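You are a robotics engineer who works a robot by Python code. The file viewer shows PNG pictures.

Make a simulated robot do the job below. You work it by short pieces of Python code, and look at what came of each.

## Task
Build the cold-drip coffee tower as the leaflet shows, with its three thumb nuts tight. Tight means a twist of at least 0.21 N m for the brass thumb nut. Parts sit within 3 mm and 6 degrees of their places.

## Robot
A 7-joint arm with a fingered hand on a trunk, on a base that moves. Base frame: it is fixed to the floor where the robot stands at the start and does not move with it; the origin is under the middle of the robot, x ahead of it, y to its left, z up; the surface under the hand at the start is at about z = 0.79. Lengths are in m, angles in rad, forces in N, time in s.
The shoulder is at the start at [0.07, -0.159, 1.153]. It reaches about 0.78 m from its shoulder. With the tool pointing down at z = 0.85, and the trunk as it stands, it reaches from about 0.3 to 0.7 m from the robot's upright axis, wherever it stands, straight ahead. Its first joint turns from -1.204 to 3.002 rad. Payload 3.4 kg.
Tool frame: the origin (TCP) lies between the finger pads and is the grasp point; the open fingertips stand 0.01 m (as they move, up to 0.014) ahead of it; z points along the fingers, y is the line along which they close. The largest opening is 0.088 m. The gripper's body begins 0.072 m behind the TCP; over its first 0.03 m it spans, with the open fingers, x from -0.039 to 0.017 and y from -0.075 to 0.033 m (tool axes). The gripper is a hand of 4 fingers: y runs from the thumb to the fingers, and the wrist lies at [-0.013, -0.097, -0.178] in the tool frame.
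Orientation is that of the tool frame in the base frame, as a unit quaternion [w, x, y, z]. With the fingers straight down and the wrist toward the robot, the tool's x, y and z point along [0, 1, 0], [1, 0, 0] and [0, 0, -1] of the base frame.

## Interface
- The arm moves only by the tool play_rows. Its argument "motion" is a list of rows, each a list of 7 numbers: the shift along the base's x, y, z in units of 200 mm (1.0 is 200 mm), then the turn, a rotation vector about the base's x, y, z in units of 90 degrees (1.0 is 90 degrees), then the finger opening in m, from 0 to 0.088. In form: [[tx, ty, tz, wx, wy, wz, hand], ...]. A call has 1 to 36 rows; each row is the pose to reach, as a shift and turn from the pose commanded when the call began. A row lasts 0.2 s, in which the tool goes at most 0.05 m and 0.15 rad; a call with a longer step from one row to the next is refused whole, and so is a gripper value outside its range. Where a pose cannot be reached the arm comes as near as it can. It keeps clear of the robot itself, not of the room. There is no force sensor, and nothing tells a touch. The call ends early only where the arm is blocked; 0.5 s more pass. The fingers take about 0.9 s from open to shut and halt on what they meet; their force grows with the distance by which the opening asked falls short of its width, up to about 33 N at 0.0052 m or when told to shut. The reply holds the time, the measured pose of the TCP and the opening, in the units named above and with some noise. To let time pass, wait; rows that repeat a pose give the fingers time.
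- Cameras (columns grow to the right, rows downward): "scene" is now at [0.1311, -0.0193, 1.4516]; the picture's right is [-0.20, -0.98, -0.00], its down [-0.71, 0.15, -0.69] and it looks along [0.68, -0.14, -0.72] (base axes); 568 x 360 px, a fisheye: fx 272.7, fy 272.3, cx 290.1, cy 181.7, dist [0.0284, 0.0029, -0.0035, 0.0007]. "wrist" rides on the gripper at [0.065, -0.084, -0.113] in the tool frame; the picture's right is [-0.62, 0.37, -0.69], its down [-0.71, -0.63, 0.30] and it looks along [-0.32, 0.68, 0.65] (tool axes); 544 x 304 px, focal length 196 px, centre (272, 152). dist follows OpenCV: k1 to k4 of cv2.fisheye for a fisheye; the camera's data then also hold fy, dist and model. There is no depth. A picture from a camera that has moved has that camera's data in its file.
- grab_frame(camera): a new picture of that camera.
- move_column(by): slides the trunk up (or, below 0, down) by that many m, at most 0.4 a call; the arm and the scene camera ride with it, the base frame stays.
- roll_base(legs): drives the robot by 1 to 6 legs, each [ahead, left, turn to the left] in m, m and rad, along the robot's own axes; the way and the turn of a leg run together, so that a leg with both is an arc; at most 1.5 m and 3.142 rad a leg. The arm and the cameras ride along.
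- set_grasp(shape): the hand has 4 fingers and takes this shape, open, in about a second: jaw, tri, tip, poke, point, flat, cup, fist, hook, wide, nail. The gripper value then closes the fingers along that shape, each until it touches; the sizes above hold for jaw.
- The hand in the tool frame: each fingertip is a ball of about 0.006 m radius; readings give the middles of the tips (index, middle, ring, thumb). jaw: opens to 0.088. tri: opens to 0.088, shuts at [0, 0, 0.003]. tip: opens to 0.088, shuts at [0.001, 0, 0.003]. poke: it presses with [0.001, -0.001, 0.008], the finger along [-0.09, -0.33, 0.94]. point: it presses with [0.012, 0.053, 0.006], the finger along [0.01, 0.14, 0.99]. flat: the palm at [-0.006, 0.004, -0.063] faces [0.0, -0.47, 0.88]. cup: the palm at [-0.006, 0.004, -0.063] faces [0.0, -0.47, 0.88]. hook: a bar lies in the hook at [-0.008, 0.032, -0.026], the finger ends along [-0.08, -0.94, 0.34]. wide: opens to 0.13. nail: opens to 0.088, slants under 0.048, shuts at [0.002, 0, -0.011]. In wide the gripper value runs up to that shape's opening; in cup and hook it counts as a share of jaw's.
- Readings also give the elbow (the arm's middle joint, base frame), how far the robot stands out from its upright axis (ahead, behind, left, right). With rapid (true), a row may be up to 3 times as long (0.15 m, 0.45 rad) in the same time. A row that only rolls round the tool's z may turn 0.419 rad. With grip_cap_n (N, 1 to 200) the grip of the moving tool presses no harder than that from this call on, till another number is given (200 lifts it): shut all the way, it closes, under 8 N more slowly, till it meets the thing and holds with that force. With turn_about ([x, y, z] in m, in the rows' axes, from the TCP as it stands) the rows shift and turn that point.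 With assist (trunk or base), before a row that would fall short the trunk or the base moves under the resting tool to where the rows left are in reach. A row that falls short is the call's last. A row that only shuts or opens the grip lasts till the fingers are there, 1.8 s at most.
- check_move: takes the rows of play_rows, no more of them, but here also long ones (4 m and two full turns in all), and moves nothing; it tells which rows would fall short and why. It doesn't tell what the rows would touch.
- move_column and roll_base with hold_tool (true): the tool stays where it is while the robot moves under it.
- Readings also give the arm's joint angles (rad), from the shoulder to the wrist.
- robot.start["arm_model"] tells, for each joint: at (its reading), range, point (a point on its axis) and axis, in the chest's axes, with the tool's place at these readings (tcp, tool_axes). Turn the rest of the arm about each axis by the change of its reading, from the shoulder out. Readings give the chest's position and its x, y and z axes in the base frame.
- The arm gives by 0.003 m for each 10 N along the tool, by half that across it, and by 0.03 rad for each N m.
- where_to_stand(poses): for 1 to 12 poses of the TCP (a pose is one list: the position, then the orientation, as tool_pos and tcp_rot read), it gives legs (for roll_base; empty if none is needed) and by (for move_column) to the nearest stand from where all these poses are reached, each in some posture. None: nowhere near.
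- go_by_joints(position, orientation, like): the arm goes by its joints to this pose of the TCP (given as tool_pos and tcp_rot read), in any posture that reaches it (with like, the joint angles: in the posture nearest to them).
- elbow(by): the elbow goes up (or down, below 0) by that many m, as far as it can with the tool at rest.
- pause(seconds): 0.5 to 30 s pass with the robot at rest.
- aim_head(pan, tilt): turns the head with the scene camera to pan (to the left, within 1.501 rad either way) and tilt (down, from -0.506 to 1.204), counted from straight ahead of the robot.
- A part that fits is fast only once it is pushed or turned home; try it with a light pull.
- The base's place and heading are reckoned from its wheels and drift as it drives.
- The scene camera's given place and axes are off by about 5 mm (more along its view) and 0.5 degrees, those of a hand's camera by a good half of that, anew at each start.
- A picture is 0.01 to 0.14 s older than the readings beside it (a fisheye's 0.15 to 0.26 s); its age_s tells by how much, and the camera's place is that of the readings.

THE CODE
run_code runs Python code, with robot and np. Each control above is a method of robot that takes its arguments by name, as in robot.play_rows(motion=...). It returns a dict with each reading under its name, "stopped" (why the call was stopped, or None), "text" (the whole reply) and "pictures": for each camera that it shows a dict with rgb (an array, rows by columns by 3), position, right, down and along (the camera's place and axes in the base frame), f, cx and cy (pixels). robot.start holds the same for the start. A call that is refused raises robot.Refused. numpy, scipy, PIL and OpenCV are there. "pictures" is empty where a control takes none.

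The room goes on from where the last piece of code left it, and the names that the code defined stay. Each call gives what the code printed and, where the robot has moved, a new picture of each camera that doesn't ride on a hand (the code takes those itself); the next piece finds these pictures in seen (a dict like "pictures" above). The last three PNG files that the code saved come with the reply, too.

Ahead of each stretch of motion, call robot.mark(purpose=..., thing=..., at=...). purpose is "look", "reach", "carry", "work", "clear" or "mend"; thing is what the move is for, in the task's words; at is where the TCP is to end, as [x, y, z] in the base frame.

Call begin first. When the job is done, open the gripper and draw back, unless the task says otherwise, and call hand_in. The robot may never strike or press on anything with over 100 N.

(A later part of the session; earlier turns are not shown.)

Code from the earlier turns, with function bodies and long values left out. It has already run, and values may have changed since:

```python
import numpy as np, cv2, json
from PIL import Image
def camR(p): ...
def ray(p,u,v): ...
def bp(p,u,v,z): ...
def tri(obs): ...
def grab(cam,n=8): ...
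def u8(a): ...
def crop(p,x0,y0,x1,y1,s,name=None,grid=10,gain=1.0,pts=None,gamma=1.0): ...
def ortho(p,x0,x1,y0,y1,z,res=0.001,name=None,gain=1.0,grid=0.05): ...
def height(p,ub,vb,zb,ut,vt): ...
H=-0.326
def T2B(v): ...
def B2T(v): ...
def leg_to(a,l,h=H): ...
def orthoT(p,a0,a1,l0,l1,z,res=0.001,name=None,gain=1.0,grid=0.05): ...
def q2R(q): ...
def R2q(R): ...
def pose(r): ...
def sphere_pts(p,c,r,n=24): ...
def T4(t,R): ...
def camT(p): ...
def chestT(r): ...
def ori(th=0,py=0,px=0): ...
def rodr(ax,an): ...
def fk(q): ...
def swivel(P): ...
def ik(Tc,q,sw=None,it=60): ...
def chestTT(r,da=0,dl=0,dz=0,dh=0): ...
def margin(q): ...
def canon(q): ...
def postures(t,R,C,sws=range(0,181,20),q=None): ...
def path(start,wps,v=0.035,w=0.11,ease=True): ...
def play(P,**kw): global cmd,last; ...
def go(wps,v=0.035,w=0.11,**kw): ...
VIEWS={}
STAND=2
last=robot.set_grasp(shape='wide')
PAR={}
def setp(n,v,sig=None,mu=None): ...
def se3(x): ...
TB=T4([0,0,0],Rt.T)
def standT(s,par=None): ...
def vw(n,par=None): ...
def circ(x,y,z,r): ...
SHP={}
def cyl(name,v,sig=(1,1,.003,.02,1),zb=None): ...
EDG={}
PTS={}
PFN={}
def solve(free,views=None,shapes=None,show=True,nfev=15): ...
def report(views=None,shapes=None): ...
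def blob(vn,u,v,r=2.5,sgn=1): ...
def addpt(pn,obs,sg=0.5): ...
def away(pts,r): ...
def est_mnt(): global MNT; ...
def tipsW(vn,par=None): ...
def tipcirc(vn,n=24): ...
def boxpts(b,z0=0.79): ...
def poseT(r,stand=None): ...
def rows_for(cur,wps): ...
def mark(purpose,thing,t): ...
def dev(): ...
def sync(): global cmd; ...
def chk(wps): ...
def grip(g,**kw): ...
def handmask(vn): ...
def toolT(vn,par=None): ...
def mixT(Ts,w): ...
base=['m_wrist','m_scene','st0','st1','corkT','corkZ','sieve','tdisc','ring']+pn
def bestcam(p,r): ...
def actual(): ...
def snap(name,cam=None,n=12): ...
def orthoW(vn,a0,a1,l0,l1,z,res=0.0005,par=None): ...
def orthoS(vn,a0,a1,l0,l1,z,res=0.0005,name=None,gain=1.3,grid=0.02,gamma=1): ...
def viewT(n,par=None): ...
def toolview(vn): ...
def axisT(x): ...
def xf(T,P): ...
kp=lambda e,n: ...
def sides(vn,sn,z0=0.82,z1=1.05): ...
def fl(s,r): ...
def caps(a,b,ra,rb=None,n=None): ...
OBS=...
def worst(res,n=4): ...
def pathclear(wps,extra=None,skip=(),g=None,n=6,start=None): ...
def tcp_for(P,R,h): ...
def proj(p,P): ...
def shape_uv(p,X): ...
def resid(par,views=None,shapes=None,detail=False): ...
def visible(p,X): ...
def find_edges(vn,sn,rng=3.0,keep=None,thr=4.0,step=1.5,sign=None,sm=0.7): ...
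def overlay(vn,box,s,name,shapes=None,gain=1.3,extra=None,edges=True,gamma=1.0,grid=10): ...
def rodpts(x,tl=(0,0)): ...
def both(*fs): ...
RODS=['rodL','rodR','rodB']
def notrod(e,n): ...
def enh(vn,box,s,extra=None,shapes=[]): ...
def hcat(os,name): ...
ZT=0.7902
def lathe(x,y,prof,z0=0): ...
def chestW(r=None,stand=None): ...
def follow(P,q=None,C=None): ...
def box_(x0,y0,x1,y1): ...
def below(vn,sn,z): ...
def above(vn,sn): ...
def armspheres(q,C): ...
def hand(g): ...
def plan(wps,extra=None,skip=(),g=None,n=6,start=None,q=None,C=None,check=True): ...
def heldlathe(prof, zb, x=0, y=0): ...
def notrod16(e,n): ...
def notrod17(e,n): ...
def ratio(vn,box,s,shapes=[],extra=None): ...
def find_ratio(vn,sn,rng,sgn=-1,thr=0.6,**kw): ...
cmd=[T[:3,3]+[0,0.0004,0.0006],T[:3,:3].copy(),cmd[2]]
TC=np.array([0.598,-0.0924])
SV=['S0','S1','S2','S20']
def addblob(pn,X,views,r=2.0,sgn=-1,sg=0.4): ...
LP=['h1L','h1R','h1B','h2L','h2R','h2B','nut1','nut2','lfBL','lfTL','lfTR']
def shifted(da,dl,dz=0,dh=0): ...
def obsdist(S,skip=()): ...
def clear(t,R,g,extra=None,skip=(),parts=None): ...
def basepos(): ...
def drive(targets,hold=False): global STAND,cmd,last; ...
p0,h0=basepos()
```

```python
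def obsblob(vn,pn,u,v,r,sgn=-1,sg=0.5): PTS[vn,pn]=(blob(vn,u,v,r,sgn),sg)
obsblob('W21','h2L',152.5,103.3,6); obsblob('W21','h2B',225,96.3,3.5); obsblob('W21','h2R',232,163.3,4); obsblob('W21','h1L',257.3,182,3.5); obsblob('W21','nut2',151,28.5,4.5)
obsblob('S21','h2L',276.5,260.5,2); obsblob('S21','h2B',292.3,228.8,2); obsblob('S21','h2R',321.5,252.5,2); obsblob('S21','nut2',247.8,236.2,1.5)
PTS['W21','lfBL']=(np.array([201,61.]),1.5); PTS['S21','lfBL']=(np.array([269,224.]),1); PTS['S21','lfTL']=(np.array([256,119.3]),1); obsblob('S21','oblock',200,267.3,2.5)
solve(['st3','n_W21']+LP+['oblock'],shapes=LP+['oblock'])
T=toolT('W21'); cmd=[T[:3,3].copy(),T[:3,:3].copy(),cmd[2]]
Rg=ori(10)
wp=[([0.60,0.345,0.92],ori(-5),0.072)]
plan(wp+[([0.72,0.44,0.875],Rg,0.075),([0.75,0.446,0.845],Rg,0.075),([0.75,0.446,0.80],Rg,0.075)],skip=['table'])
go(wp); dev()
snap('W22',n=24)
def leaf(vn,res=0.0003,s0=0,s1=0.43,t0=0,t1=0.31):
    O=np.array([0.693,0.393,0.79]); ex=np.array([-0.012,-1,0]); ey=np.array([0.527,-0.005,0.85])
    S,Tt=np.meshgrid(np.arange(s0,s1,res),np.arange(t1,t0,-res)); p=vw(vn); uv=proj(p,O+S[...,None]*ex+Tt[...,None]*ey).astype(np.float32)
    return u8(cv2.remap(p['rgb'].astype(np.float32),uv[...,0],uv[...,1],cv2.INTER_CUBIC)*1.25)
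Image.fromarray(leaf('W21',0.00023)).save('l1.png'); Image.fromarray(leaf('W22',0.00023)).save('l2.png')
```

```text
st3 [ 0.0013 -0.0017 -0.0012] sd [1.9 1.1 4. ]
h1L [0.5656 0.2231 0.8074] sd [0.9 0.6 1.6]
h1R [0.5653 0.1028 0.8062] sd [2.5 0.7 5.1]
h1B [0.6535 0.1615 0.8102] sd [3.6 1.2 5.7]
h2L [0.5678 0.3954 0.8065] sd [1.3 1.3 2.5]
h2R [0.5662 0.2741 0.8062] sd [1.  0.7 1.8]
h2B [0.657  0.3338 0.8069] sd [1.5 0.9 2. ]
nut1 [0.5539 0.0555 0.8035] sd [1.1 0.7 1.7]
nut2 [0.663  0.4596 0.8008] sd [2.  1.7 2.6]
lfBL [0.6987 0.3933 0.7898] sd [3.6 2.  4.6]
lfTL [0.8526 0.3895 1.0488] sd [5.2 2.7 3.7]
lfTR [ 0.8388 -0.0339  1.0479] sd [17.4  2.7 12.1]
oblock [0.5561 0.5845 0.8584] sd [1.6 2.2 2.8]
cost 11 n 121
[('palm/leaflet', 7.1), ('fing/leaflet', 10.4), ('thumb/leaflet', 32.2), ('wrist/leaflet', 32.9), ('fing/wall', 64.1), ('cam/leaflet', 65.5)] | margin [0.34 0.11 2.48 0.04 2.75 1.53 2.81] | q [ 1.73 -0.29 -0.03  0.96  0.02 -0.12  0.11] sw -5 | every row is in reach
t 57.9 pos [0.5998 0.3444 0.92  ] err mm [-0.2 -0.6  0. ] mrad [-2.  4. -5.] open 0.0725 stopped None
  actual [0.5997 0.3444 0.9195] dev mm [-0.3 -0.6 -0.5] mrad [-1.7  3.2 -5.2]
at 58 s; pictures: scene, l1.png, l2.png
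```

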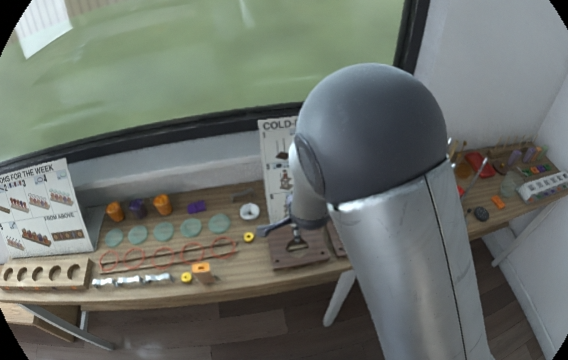

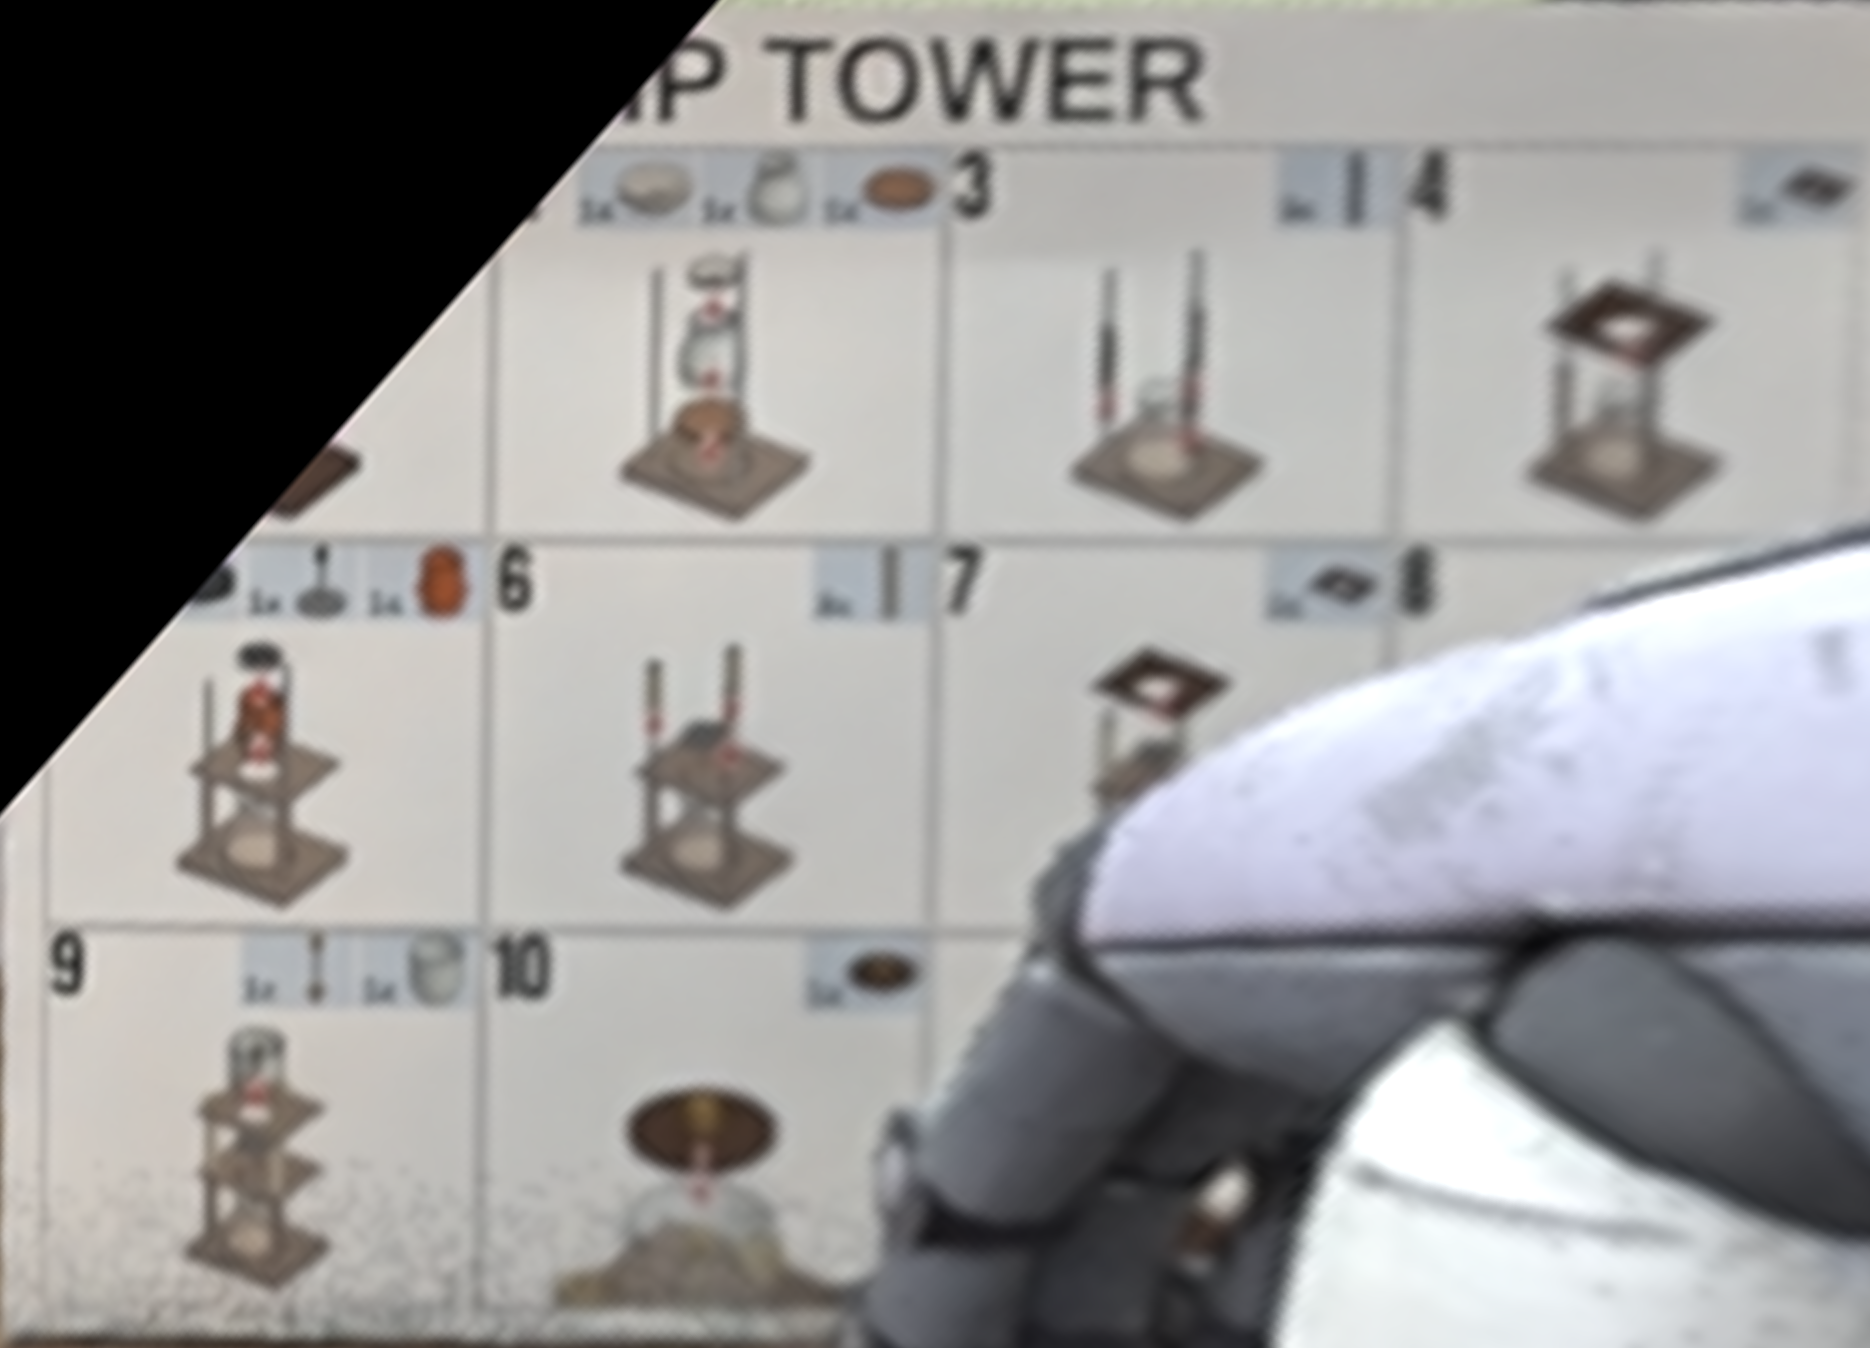

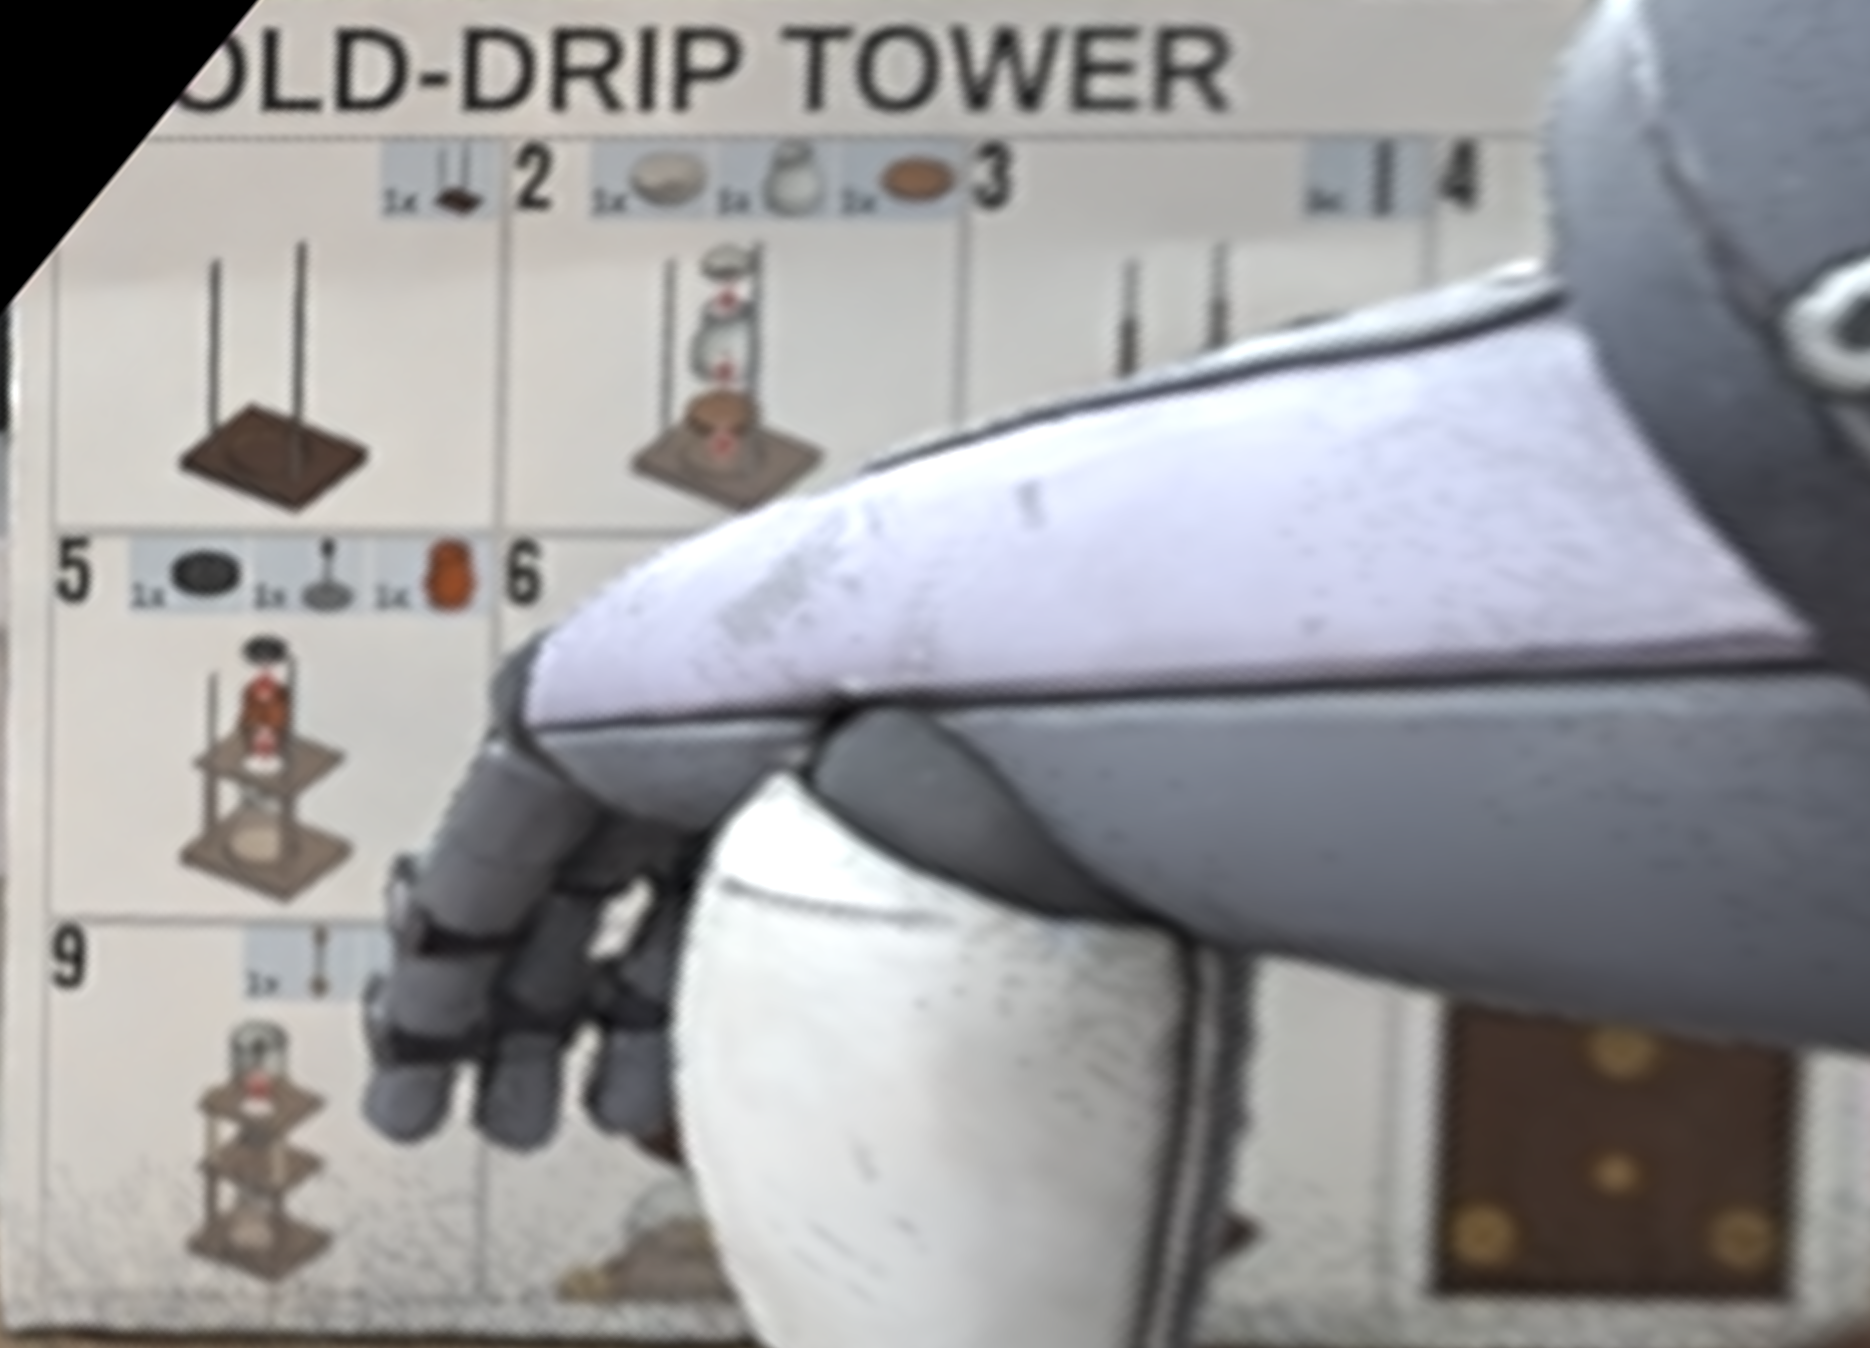

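```python
setp('fun2',[0.75,0.446,0.804,0.029,0.796,0.029,0.022],[1,1,.005,.005,.004,.004,.004])
SHP['funT']=(['fun2'],lambda par:circ(*par['fun2'][:4]))
SHP['funB']=(['fun2'],lambda par:(lambda c:np.r_[circ(*c[:4]),circ(c[0],c[1],c[4],c[5]),circ(c[0],c[1],ZT,c[6])])(par['fun2']))
hcat([overlay('W21',(160,0,230,50),10,None,shapes=['funT','funB'],gain=1.1),overlay('W22',(140,10,250,110),10,None,shapes=['funT','funB'],gain=1.1)],'w.png')
overlay('W22',(0,0,420,304),4,'w2.png',shapes=[],extra=[PAR[k] for k in LP],grid=20,gain=1.1);
```

```text
at 58 s; pictures: w.png, w2.png
```

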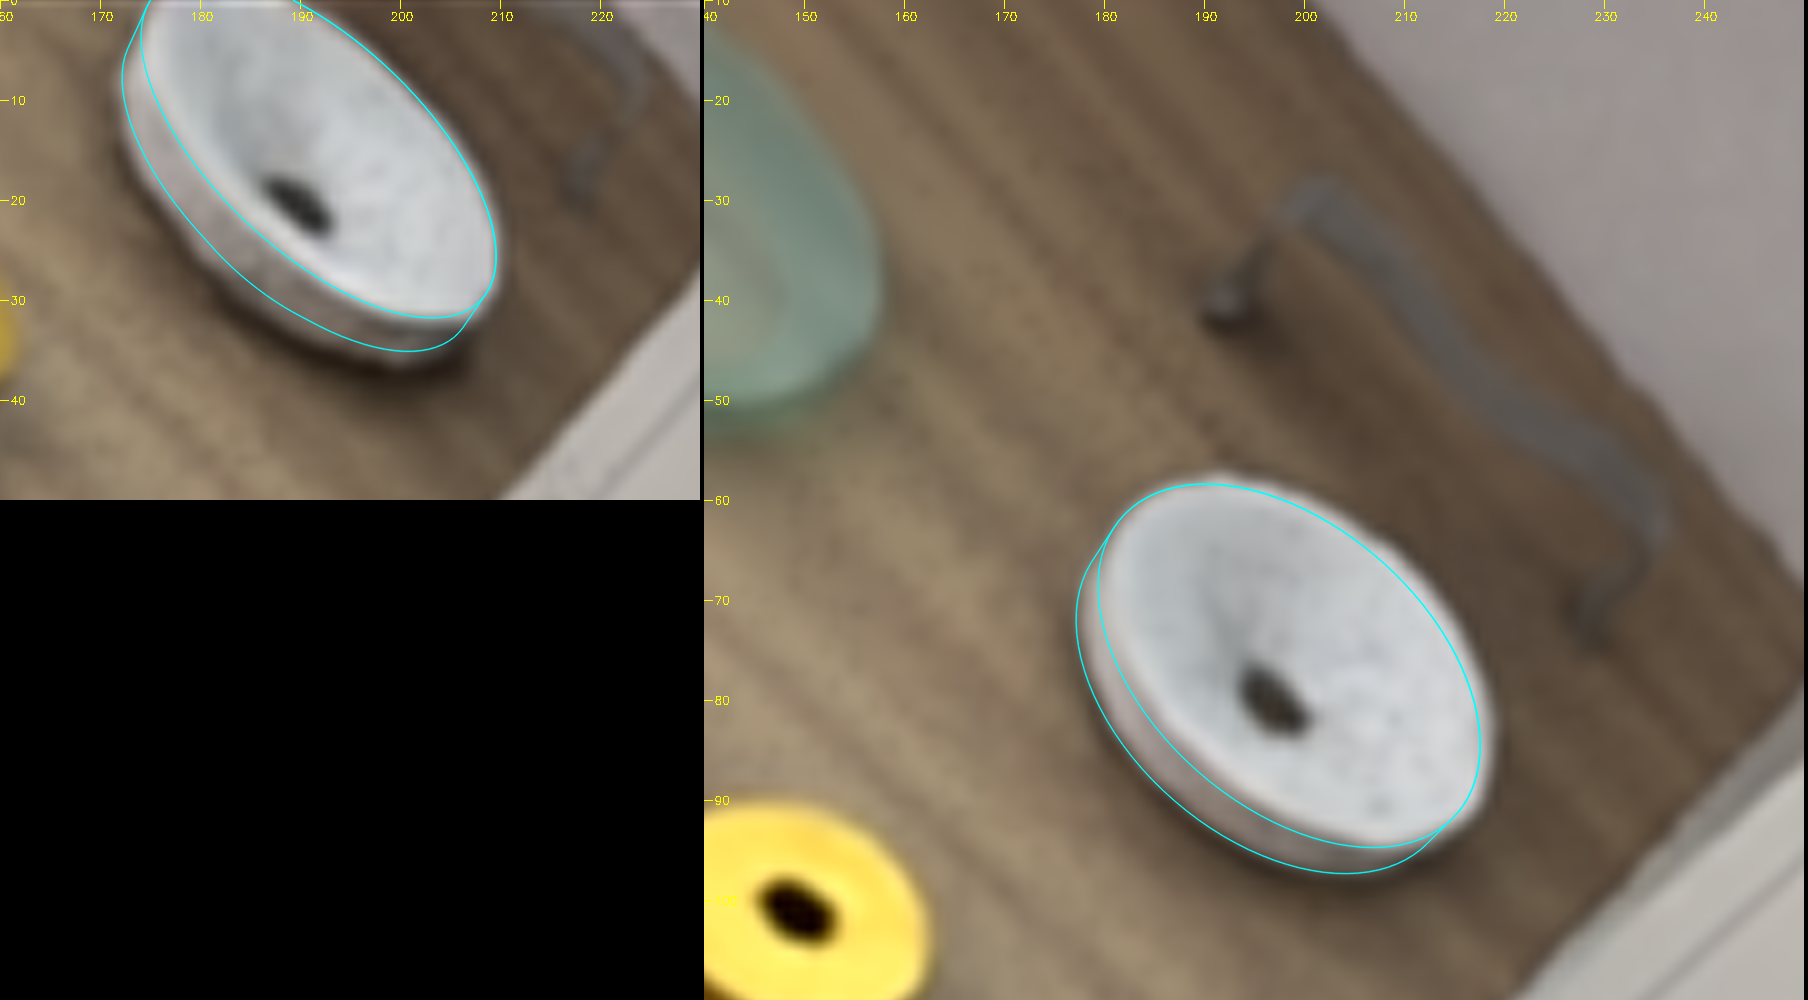

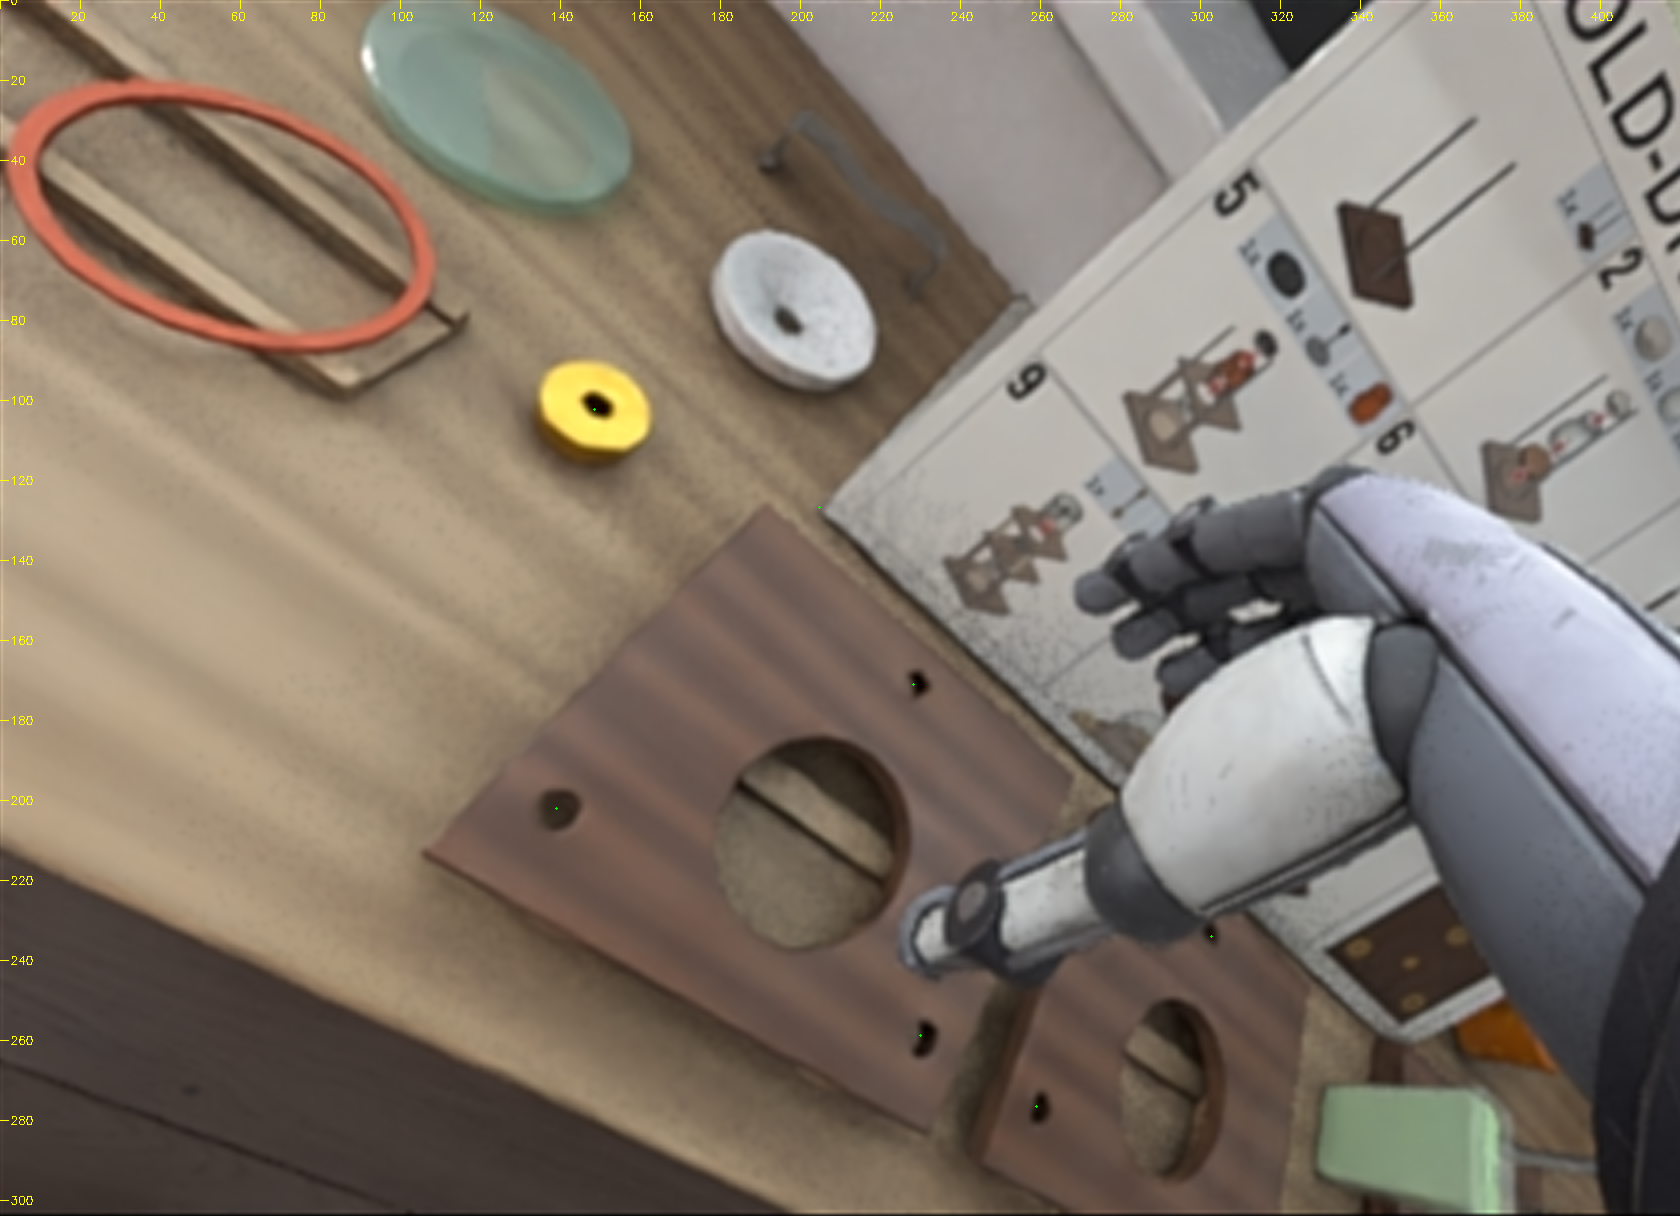

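```python
obsblob('W22','h2L',139.5,202,7); obsblob('W22','h2B',229.5,170.7,3.5); obsblob('W22','h2R',231,259.5,5.5); obsblob('W22','h1L',259.7,277,4.5); obsblob('W22','nut2',149.5,101,5); obsblob('W22','h1B',302.7,233.7,3)
for k in[k for k in EDG if k[1]=='fun']: EDG.pop(k)
PAR['fun2'][2]=0.806
for rng in(2.0,1.3):
    for v in('W21','W22'):
        find_edges(v,'funT',rng,sign=(-1,-1,-1),thr=6); find_edges(v,'funB',rng,sign=(-1,-1,-1),thr=6,keep=lambda e,n:n@np.array([-0.7,0.7])>0.2)
    for v in('S0','S1','S2','S21'): find_edges(v,'funT',rng,sign=(-1,-1,-1),thr=10)
    solve(['fun2','st3','n_W21','n_W22']+LP,shapes=['funT','funB']+LP,show=['fun2','st3','n_W22']+LP[:8] if rng<2 else False)
print(tri([(vw('W22'),192,40),(vw('S21'),232,201)]),tri([(vw('W22'),228.5,72),(vw('W21'),218,18)]),tri([(vw('W22'),201,30),(vw('S21'),231,195.5)]),tri([(vw('W22'),235,62),(vw('S21'),251,189.5)]))
hcat([overlay('W21',(160,0,230,50),10,None,shapes=['funT','funB'],gain=1.1),overlay('W22',(160,45,235,110),12,None,shapes=['funT','funB'],gain=1.1)],'w.png')
```

```text
fun2 [0.7493 0.445  0.8045 0.0294 0.7939 0.0285 0.0249] sd [0.8 0.6 0.9 0.1 1.1 0.4 1.2]
st3 [ 0.0032 -0.0032  0.0034] sd [1.3 0.6 2.5]
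n_W22 [-0.0007  0.0004  0.0001 -0.001  -0.0016 -0.0008] sd [0.3 0.3 0.4 1.  1.  1. ]
h1L [0.5645 0.2226 0.8096] sd [0.5 0.5 0.9]
h1R [0.5653 0.1028 0.8062] sd [2.5 0.7 5.1]
h1B [0.6544 0.1618 0.8089] sd [0.8 0.5 1.1]
h2L [0.566  0.3938 0.8094] sd [0.6 0.6 1.2]
h2R [0.5647 0.2732 0.8091] sd [0.5 0.5 1. ]
h2B [0.6555 0.3327 0.8092] sd [0.9 0.5 1.2]
nut1 [0.5539 0.0555 0.8035] sd [1.1 0.7 1.7]
nut2 [0.6622 0.4586 0.8016] sd [1.4 0.9 1.9]
cost 68 n 481
(array([0.81038864, 0.49504317, 0.78790451]), [array([0.6, 0.1]), array([-0.2,  0.2])]) (array([0.81609087, 0.42368329, 0.79437309]), [array([0.1, 0. ]), array([-0.1, -0. ])]) (array([0.81353661, 0.49360983, 0.81179482]), [array([0.1, 0. ]), array([-0.,  0.])]) (array([0.82625909, 0.42819039, 0.81150285]), [array([-0.2, -0.2]), array([ 0.1, -0. ])])
at 58 s; pictures: w.png
```

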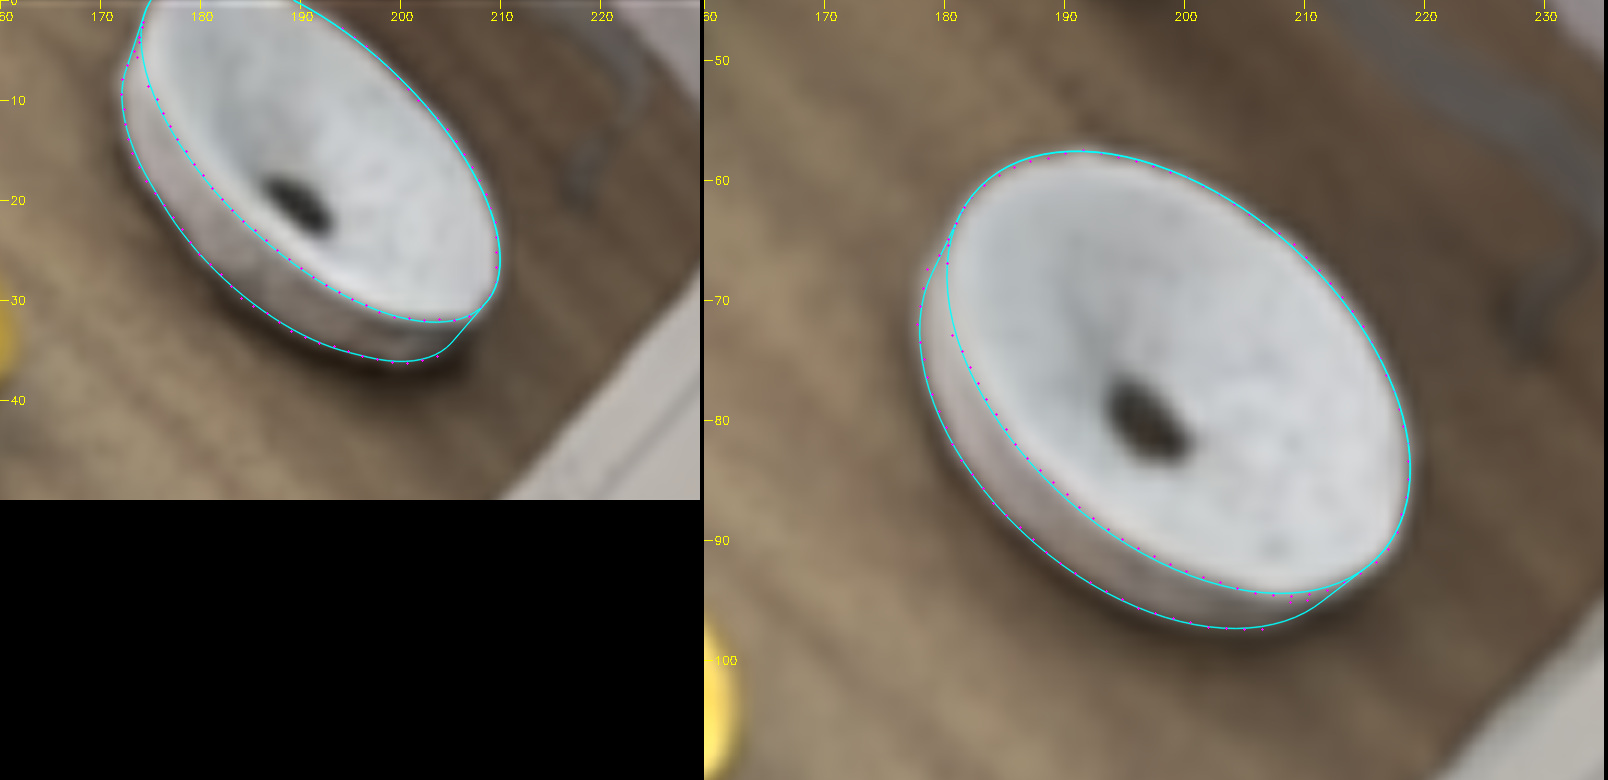

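```python
_solve=solve
def solve(free,**kw):
    global cmd
    S_old=standT(STAND); _solve(free,**kw); M=standT(STAND)@np.linalg.inv(S_old)
    cmd=[xf(M,cmd[0]),M[:3,:3]@cmd[1],cmd[2]]
T=toolT('W22'); cmd=[T[:3,3].copy(),T[:3,:3].copy(),cmd[2]]
OBS['handle']=(0.805,0.83,0.415,0.50,0.78,0.815); OBS['nut2']=(0.662,0.4586,0.016,0.802)
fc=PAR['fun2'][:2]; hf=np.array([-0.003,0.001,0]); Pg=tcp_for(np.r_[fc,0.8015],Rg,hf)
wp=[([0.665,0.425,0.89],ori(3),0.072),(Pg+[-0.012,0.002,0.055],Rg,0.072),(Pg+[0,0,0.03],Rg,0.072)]
plan(wp+[(Pg,Rg,0.071)],skip=['table'])
go(wp); dev(); snap('W23')
for rng in(2.5,1.3):
    find_edges('W23','funT',rng,sign=(-1,-1,-1),thr=6,keep=handmask(0))
    solve(['n_W23'],views=['W23'],show=rng<2)
print(toolT('W23')[:3,3]-cmd[0])
overlay('W23',(130,100,330,280),5,'w.png',shapes=['funT','funB'],gain=1.1);
```

```text
[('fing/handle', 1.1), ('palm/leaflet', 9.3), ('fing/leaflet', 17.9), ('thumb/nut2', 25.3), ('thumb/leaflet', 34.4), ('wrist/leaflet', 36.1)] | margin [0.49 0.03 2.49 0.46 2.7  1.79 2.8 ] | q [ 1.74 -0.31 -0.05  0.98  0.06 -0.12  0.1 ] sw -6 | every row is in reach
t 61.1 pos [0.748  0.4481 0.8331] err mm [0.3 0.4 1.6] mrad [ 2. -8.  6.] open 0.0725 stopped None
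  actual [0.7487 0.448  0.8327] dev mm [0.9 0.2 1.2] mrad [ 2.6 -6.9  6.2]
cost 10 n 94
[ 0.00028518 -0.00010847  0.00088665]
at 61 s; pictures: scene, w.png
```

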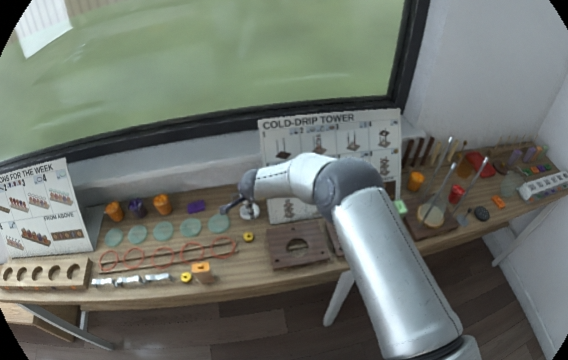

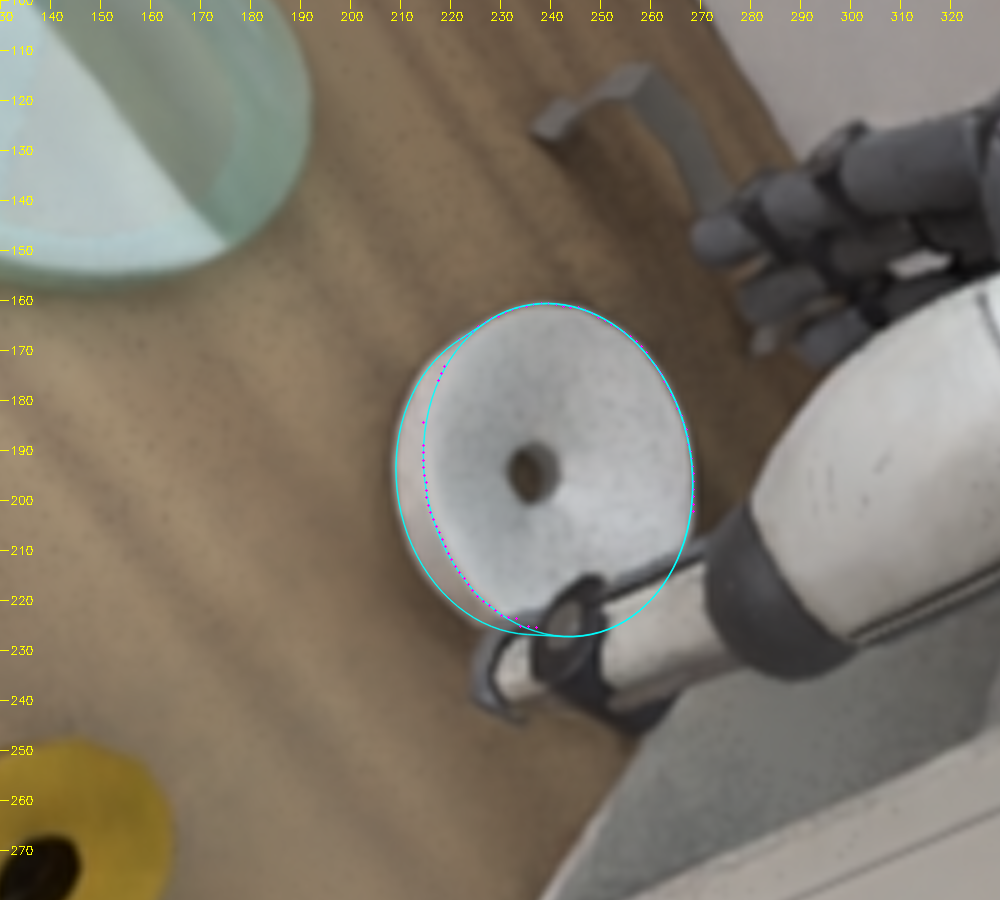

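```python
go([(Pg+[0,0,-0.0003],Rg,0.067)],v=0.014); dev()
grip(0.04,grip_cap_n=10); dev(); print(last['fingertips'])
mark('carry','funnel',np.r_[TC,0.905])
go([(Pg+[-0.003,0.002,0.035],Rg,0.04)],v=0.016); dev(); print(last['fingertips'])
snap('W24'); tv=toolview('W24')
setp('hfun',[-0.003,0.001,-0.003,0,0],[.005,.005,.003,.05,.05])
SHP['hfunT']=(['hfun'],lambda par:xf(axisT(par['hfun']),circ(0,0,0,0.0294)))
SHP['hfunB']=(['hfun'],lambda par:xf(axisT(par['hfun']),np.r_[circ(0,0,0,0.0294),circ(0,0,0.0106,0.0285)]))
for rng in(3,1.3):
    find_edges(tv,'hfunB',rng,sign=(-1,-1,-1),thr=6,keep=lambda e,n:((e[:,0]<268)&(e[:,1]<208)))
    find_edges(tv,'hfunT',rng,sign=(-1,-1,-1),thr=4,keep=lambda e,n:((e[:,0]<245)&(e[:,1]<206)&(e[:,1]>170)))
    solve(['hfun'],views=[tv],show=rng<2)
overlay(tv,(200,130,320,250),8,'w.png',shapes=['hfunT','hfunB'],gain=1.1);
```

```text
t 62.5 pos [0.7499 0.4482 0.8023] err mm [2.1 0.5 1.1] mrad [ 3. -6.  6.] open 0.069 stopped None
  actual [0.7498 0.4481 0.8029] dev mm [2.  0.4 1.7] mrad [ 3.6 -5.8  5.9]
t 63.8 pos [0.7499 0.448  0.8021] err mm [2.2 0.3 0.9] mrad [ 4. -5.  8.] open 0.0511 stopped None
  actual [0.7499 0.4477 0.8026] dev mm [ 2.1 -0.   1.4] mrad [ 3.7 -5.2  5.6]
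[[0.0053, 0.0317, 0.0029], [-0.01, 0.0315, 0.0019], [-0.023, 0.0249, 0.0013], [0.0005, -0.0329, 0.0033]]
t 65.0 pos [0.7474 0.4513 0.8388] err mm [2.6 1.5 2.3] mrad [ 4. -5.  8.] open 0.0506 stopped None
  actual [0.7466 0.4501 0.8385] dev mm [1.8 0.3 2. ] mrad [ 3.3 -4.8  6.1]
[[0.0054, 0.0301, 0.0034], [-0.0101, 0.0304, 0.0024], [-0.0227, 0.0247, 0.0021], [0.0005, -0.0329, 0.0033]]
hfun [-0.003   0.0008 -0.0024  0.0302  0.0338] sd [ 0.5  1.1  1.6 12.4 23.3]
cost 11 n 66
at 65 s; pictures: scene, w.png
```

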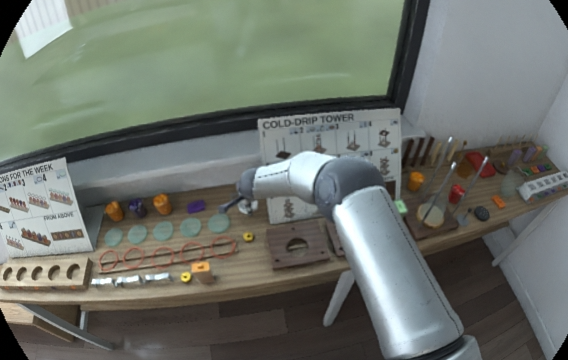

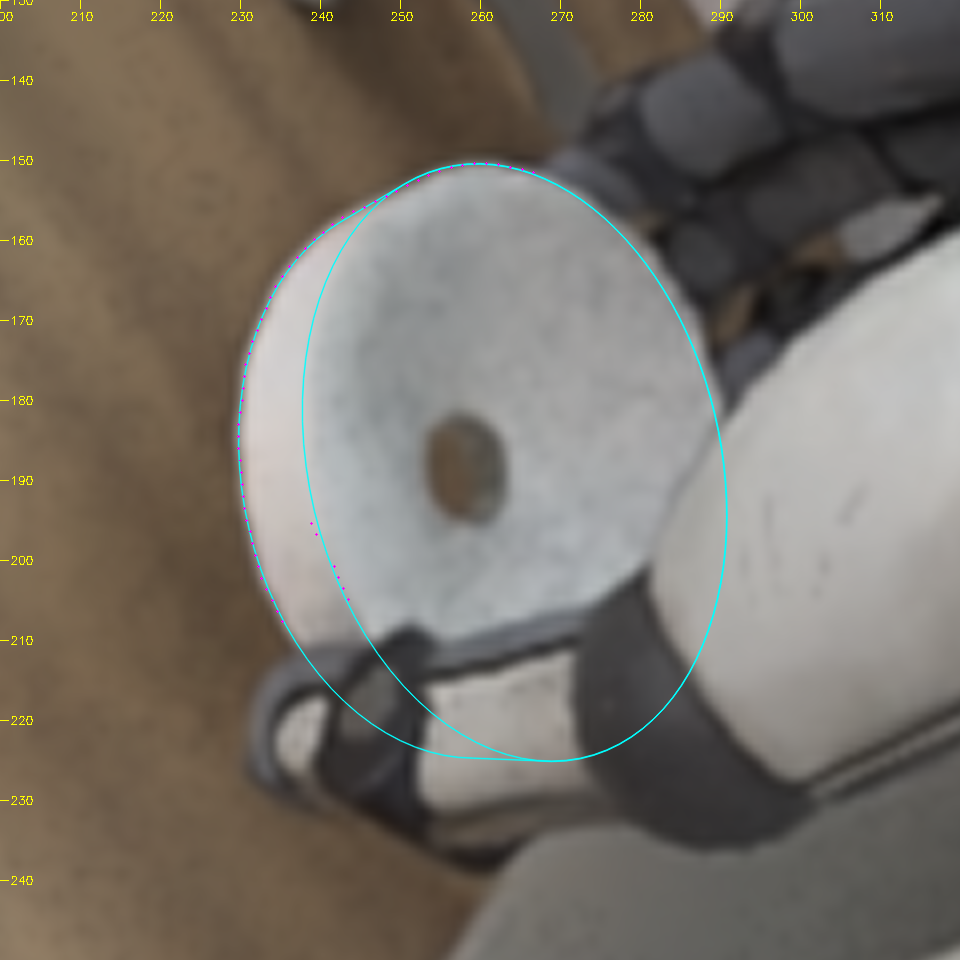

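```python
setp('funH',[0.797,0.0052]); SHP['funH']=(['fun2','funH'],lambda par:circ(par['fun2'][0],par['fun2'][1],*par['funH']))
for rng in(2.5,1.3):
    for v in('W21','W22','W23'): find_edges(v,'funH',rng,sign=(1,1,1),thr=6)
    solve(['funH'],shapes=['funH'],show=rng<2)
dzH=PAR['fun2'][2]-PAR['funH'][0]
SHP['hfunH']=(['hfun'],lambda par:xf(axisT(par['hfun']),circ(0,0,dzH,PAR['funH'][1])))
def fit_hfun(tv):
    for rng in(3,1.3):
        find_edges(tv,'hfunB',rng,sign=(-1,-1,-1),thr=6,keep=lambda e,n:((e[:,0]<287)&(e[:,1]<208)&~((e[:,0]>275)&(e[:,1]>172))))
        find_edges(tv,'hfunH',rng,thr=4,sign=(1,1,1))
        solve(['hfun'],views=[tv],shapes=['hfunB','hfunH'],show=rng<2)
fit_hfun(tv)
hcat([overlay(tv,(220,135,310,245),9,None,shapes=['hfunT','hfunB','hfunH'],gain=1.1,extra=xf(np.linalg.inv(toolT('W24')),tipcirc('W24'))),overlay('W23',(200,150,280,240),10,None,shapes=['funH'],gain=1.1)],'w.png')
```

```text
funH [0.7925 0.0055] sd [0.1 0.1]
cost 18 n 49
hfun [-0.0025 -0.0001 -0.0042  0.0074 -0.0029] sd [ 0.3  0.5  0.7 10.9 13.5]
cost 14 n 103
at 65 s; pictures: w.png
```

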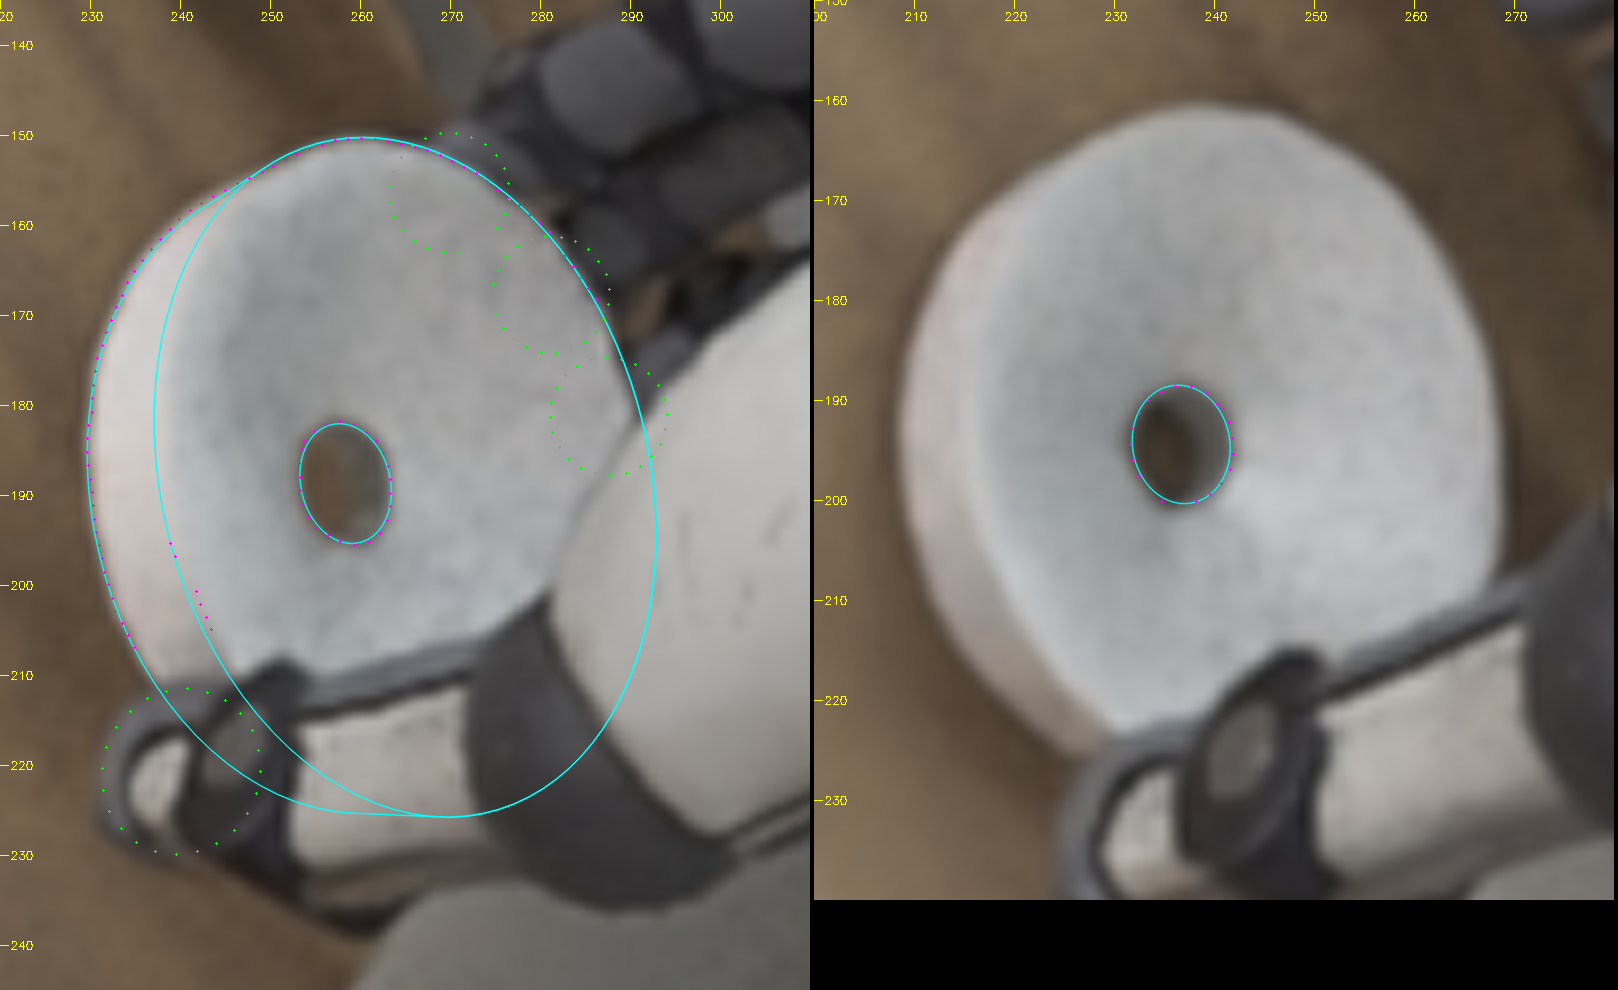

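```python
g=0.04; hfs=heldlathe([(0.0294,0.013),(0.0285,0.002)],0.010,-0.0025,0)
R22=ori(-22)
wp=[([0.70,0.44,0.875],ori(6),g),([0.60,0.36,0.915],ori(0),g),([0.52,0.15,0.93],ori(-12),g),([0.492,-0.01,0.93],ori(-18),g),([0.505,-0.075,0.928],ori(-18),g),([0.54,-0.09,0.925],ori(-18),g)]
plan(wp,hfs,['table'],0.053)
plan([(np.r_[TC,0.915],R22,g)],hfs,['table'],0.07,start=wp[-1],q=follow(path(cmd,wp,0.01))[-1])
```

```text
[('fing/rodR', 15.1), ('palm/leaflet', 17.0), ('fing/leaflet', 18.7), ('held/car', 19.4), ('held/leaflet', 19.5), ('fing/rodL', 19.5)] | margin [-0.02  0.27  1.83  0.2   1.14  1.49  1.01] | q [ 2.65  0.85 -0.57  1.5   0.44 -0.24 -1.12] sw 18 | every row is in reach
[('fing/rodB', 7.0), ('held/car', 9.0), ('fing/car', 13.4), ('palm/rodR', 14.1), ('thumb/car', 14.4), ('fing/rodR', 15.9)] | margin [0.34 1.16 2.01 1.03 2.35 1.73 1.9 ] | q [ 2.34  0.76 -0.41  1.28  0.51 -0.28 -0.95] sw 9 |
at 65 s; pictures: scene
```

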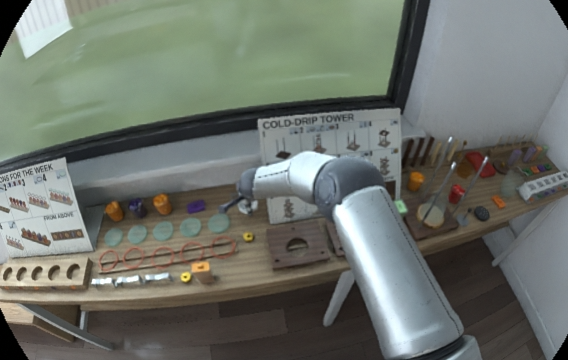

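```python
go(wp); dev(); print(last['fingertips'],last['joint angles'])
snap('W25'); snap('S25'); tv=toolview('W25'); fit_hfun(tv)
overlay('W25',(150,0,544,304),4.5,'w.png',shapes=['ring','car2B','car2R']+RODS,gain=1.2,grid=20)
overlay('S25',(390,120,500,240),9,'s.png',shapes=['ring','car2R','sieve','tdisc']+RODS,gain=1.2);
```

```text
t 71.4 pos [ 0.5406 -0.09    0.9283] err mm [ 0.6 -0.   3.3] mrad [-1. -7.  6.] open 0.0505 stopped None
  actual [ 0.54   -0.0899  0.9273] dev mm [0.  0.1 2.3] mrad [-1.  -5.9  6. ]
[[0.0054, 0.0301, 0.0034], [-0.0084, 0.0296, 0.0028], [-0.0231, 0.0237, 0.0003], [0.0005, -0.0329, 0.0033]] [2.119, 1.712, 0.949, 1.518, 1.389, 0.845, -2.96]
hfun [-0.0026  0.0005 -0.003  -0.0012 -0.0126] sd [ 0.3  0.5  0.7 11.1 13.8]
cost 14 n 104
at 71 s; pictures: scene, w.png, s.png
```

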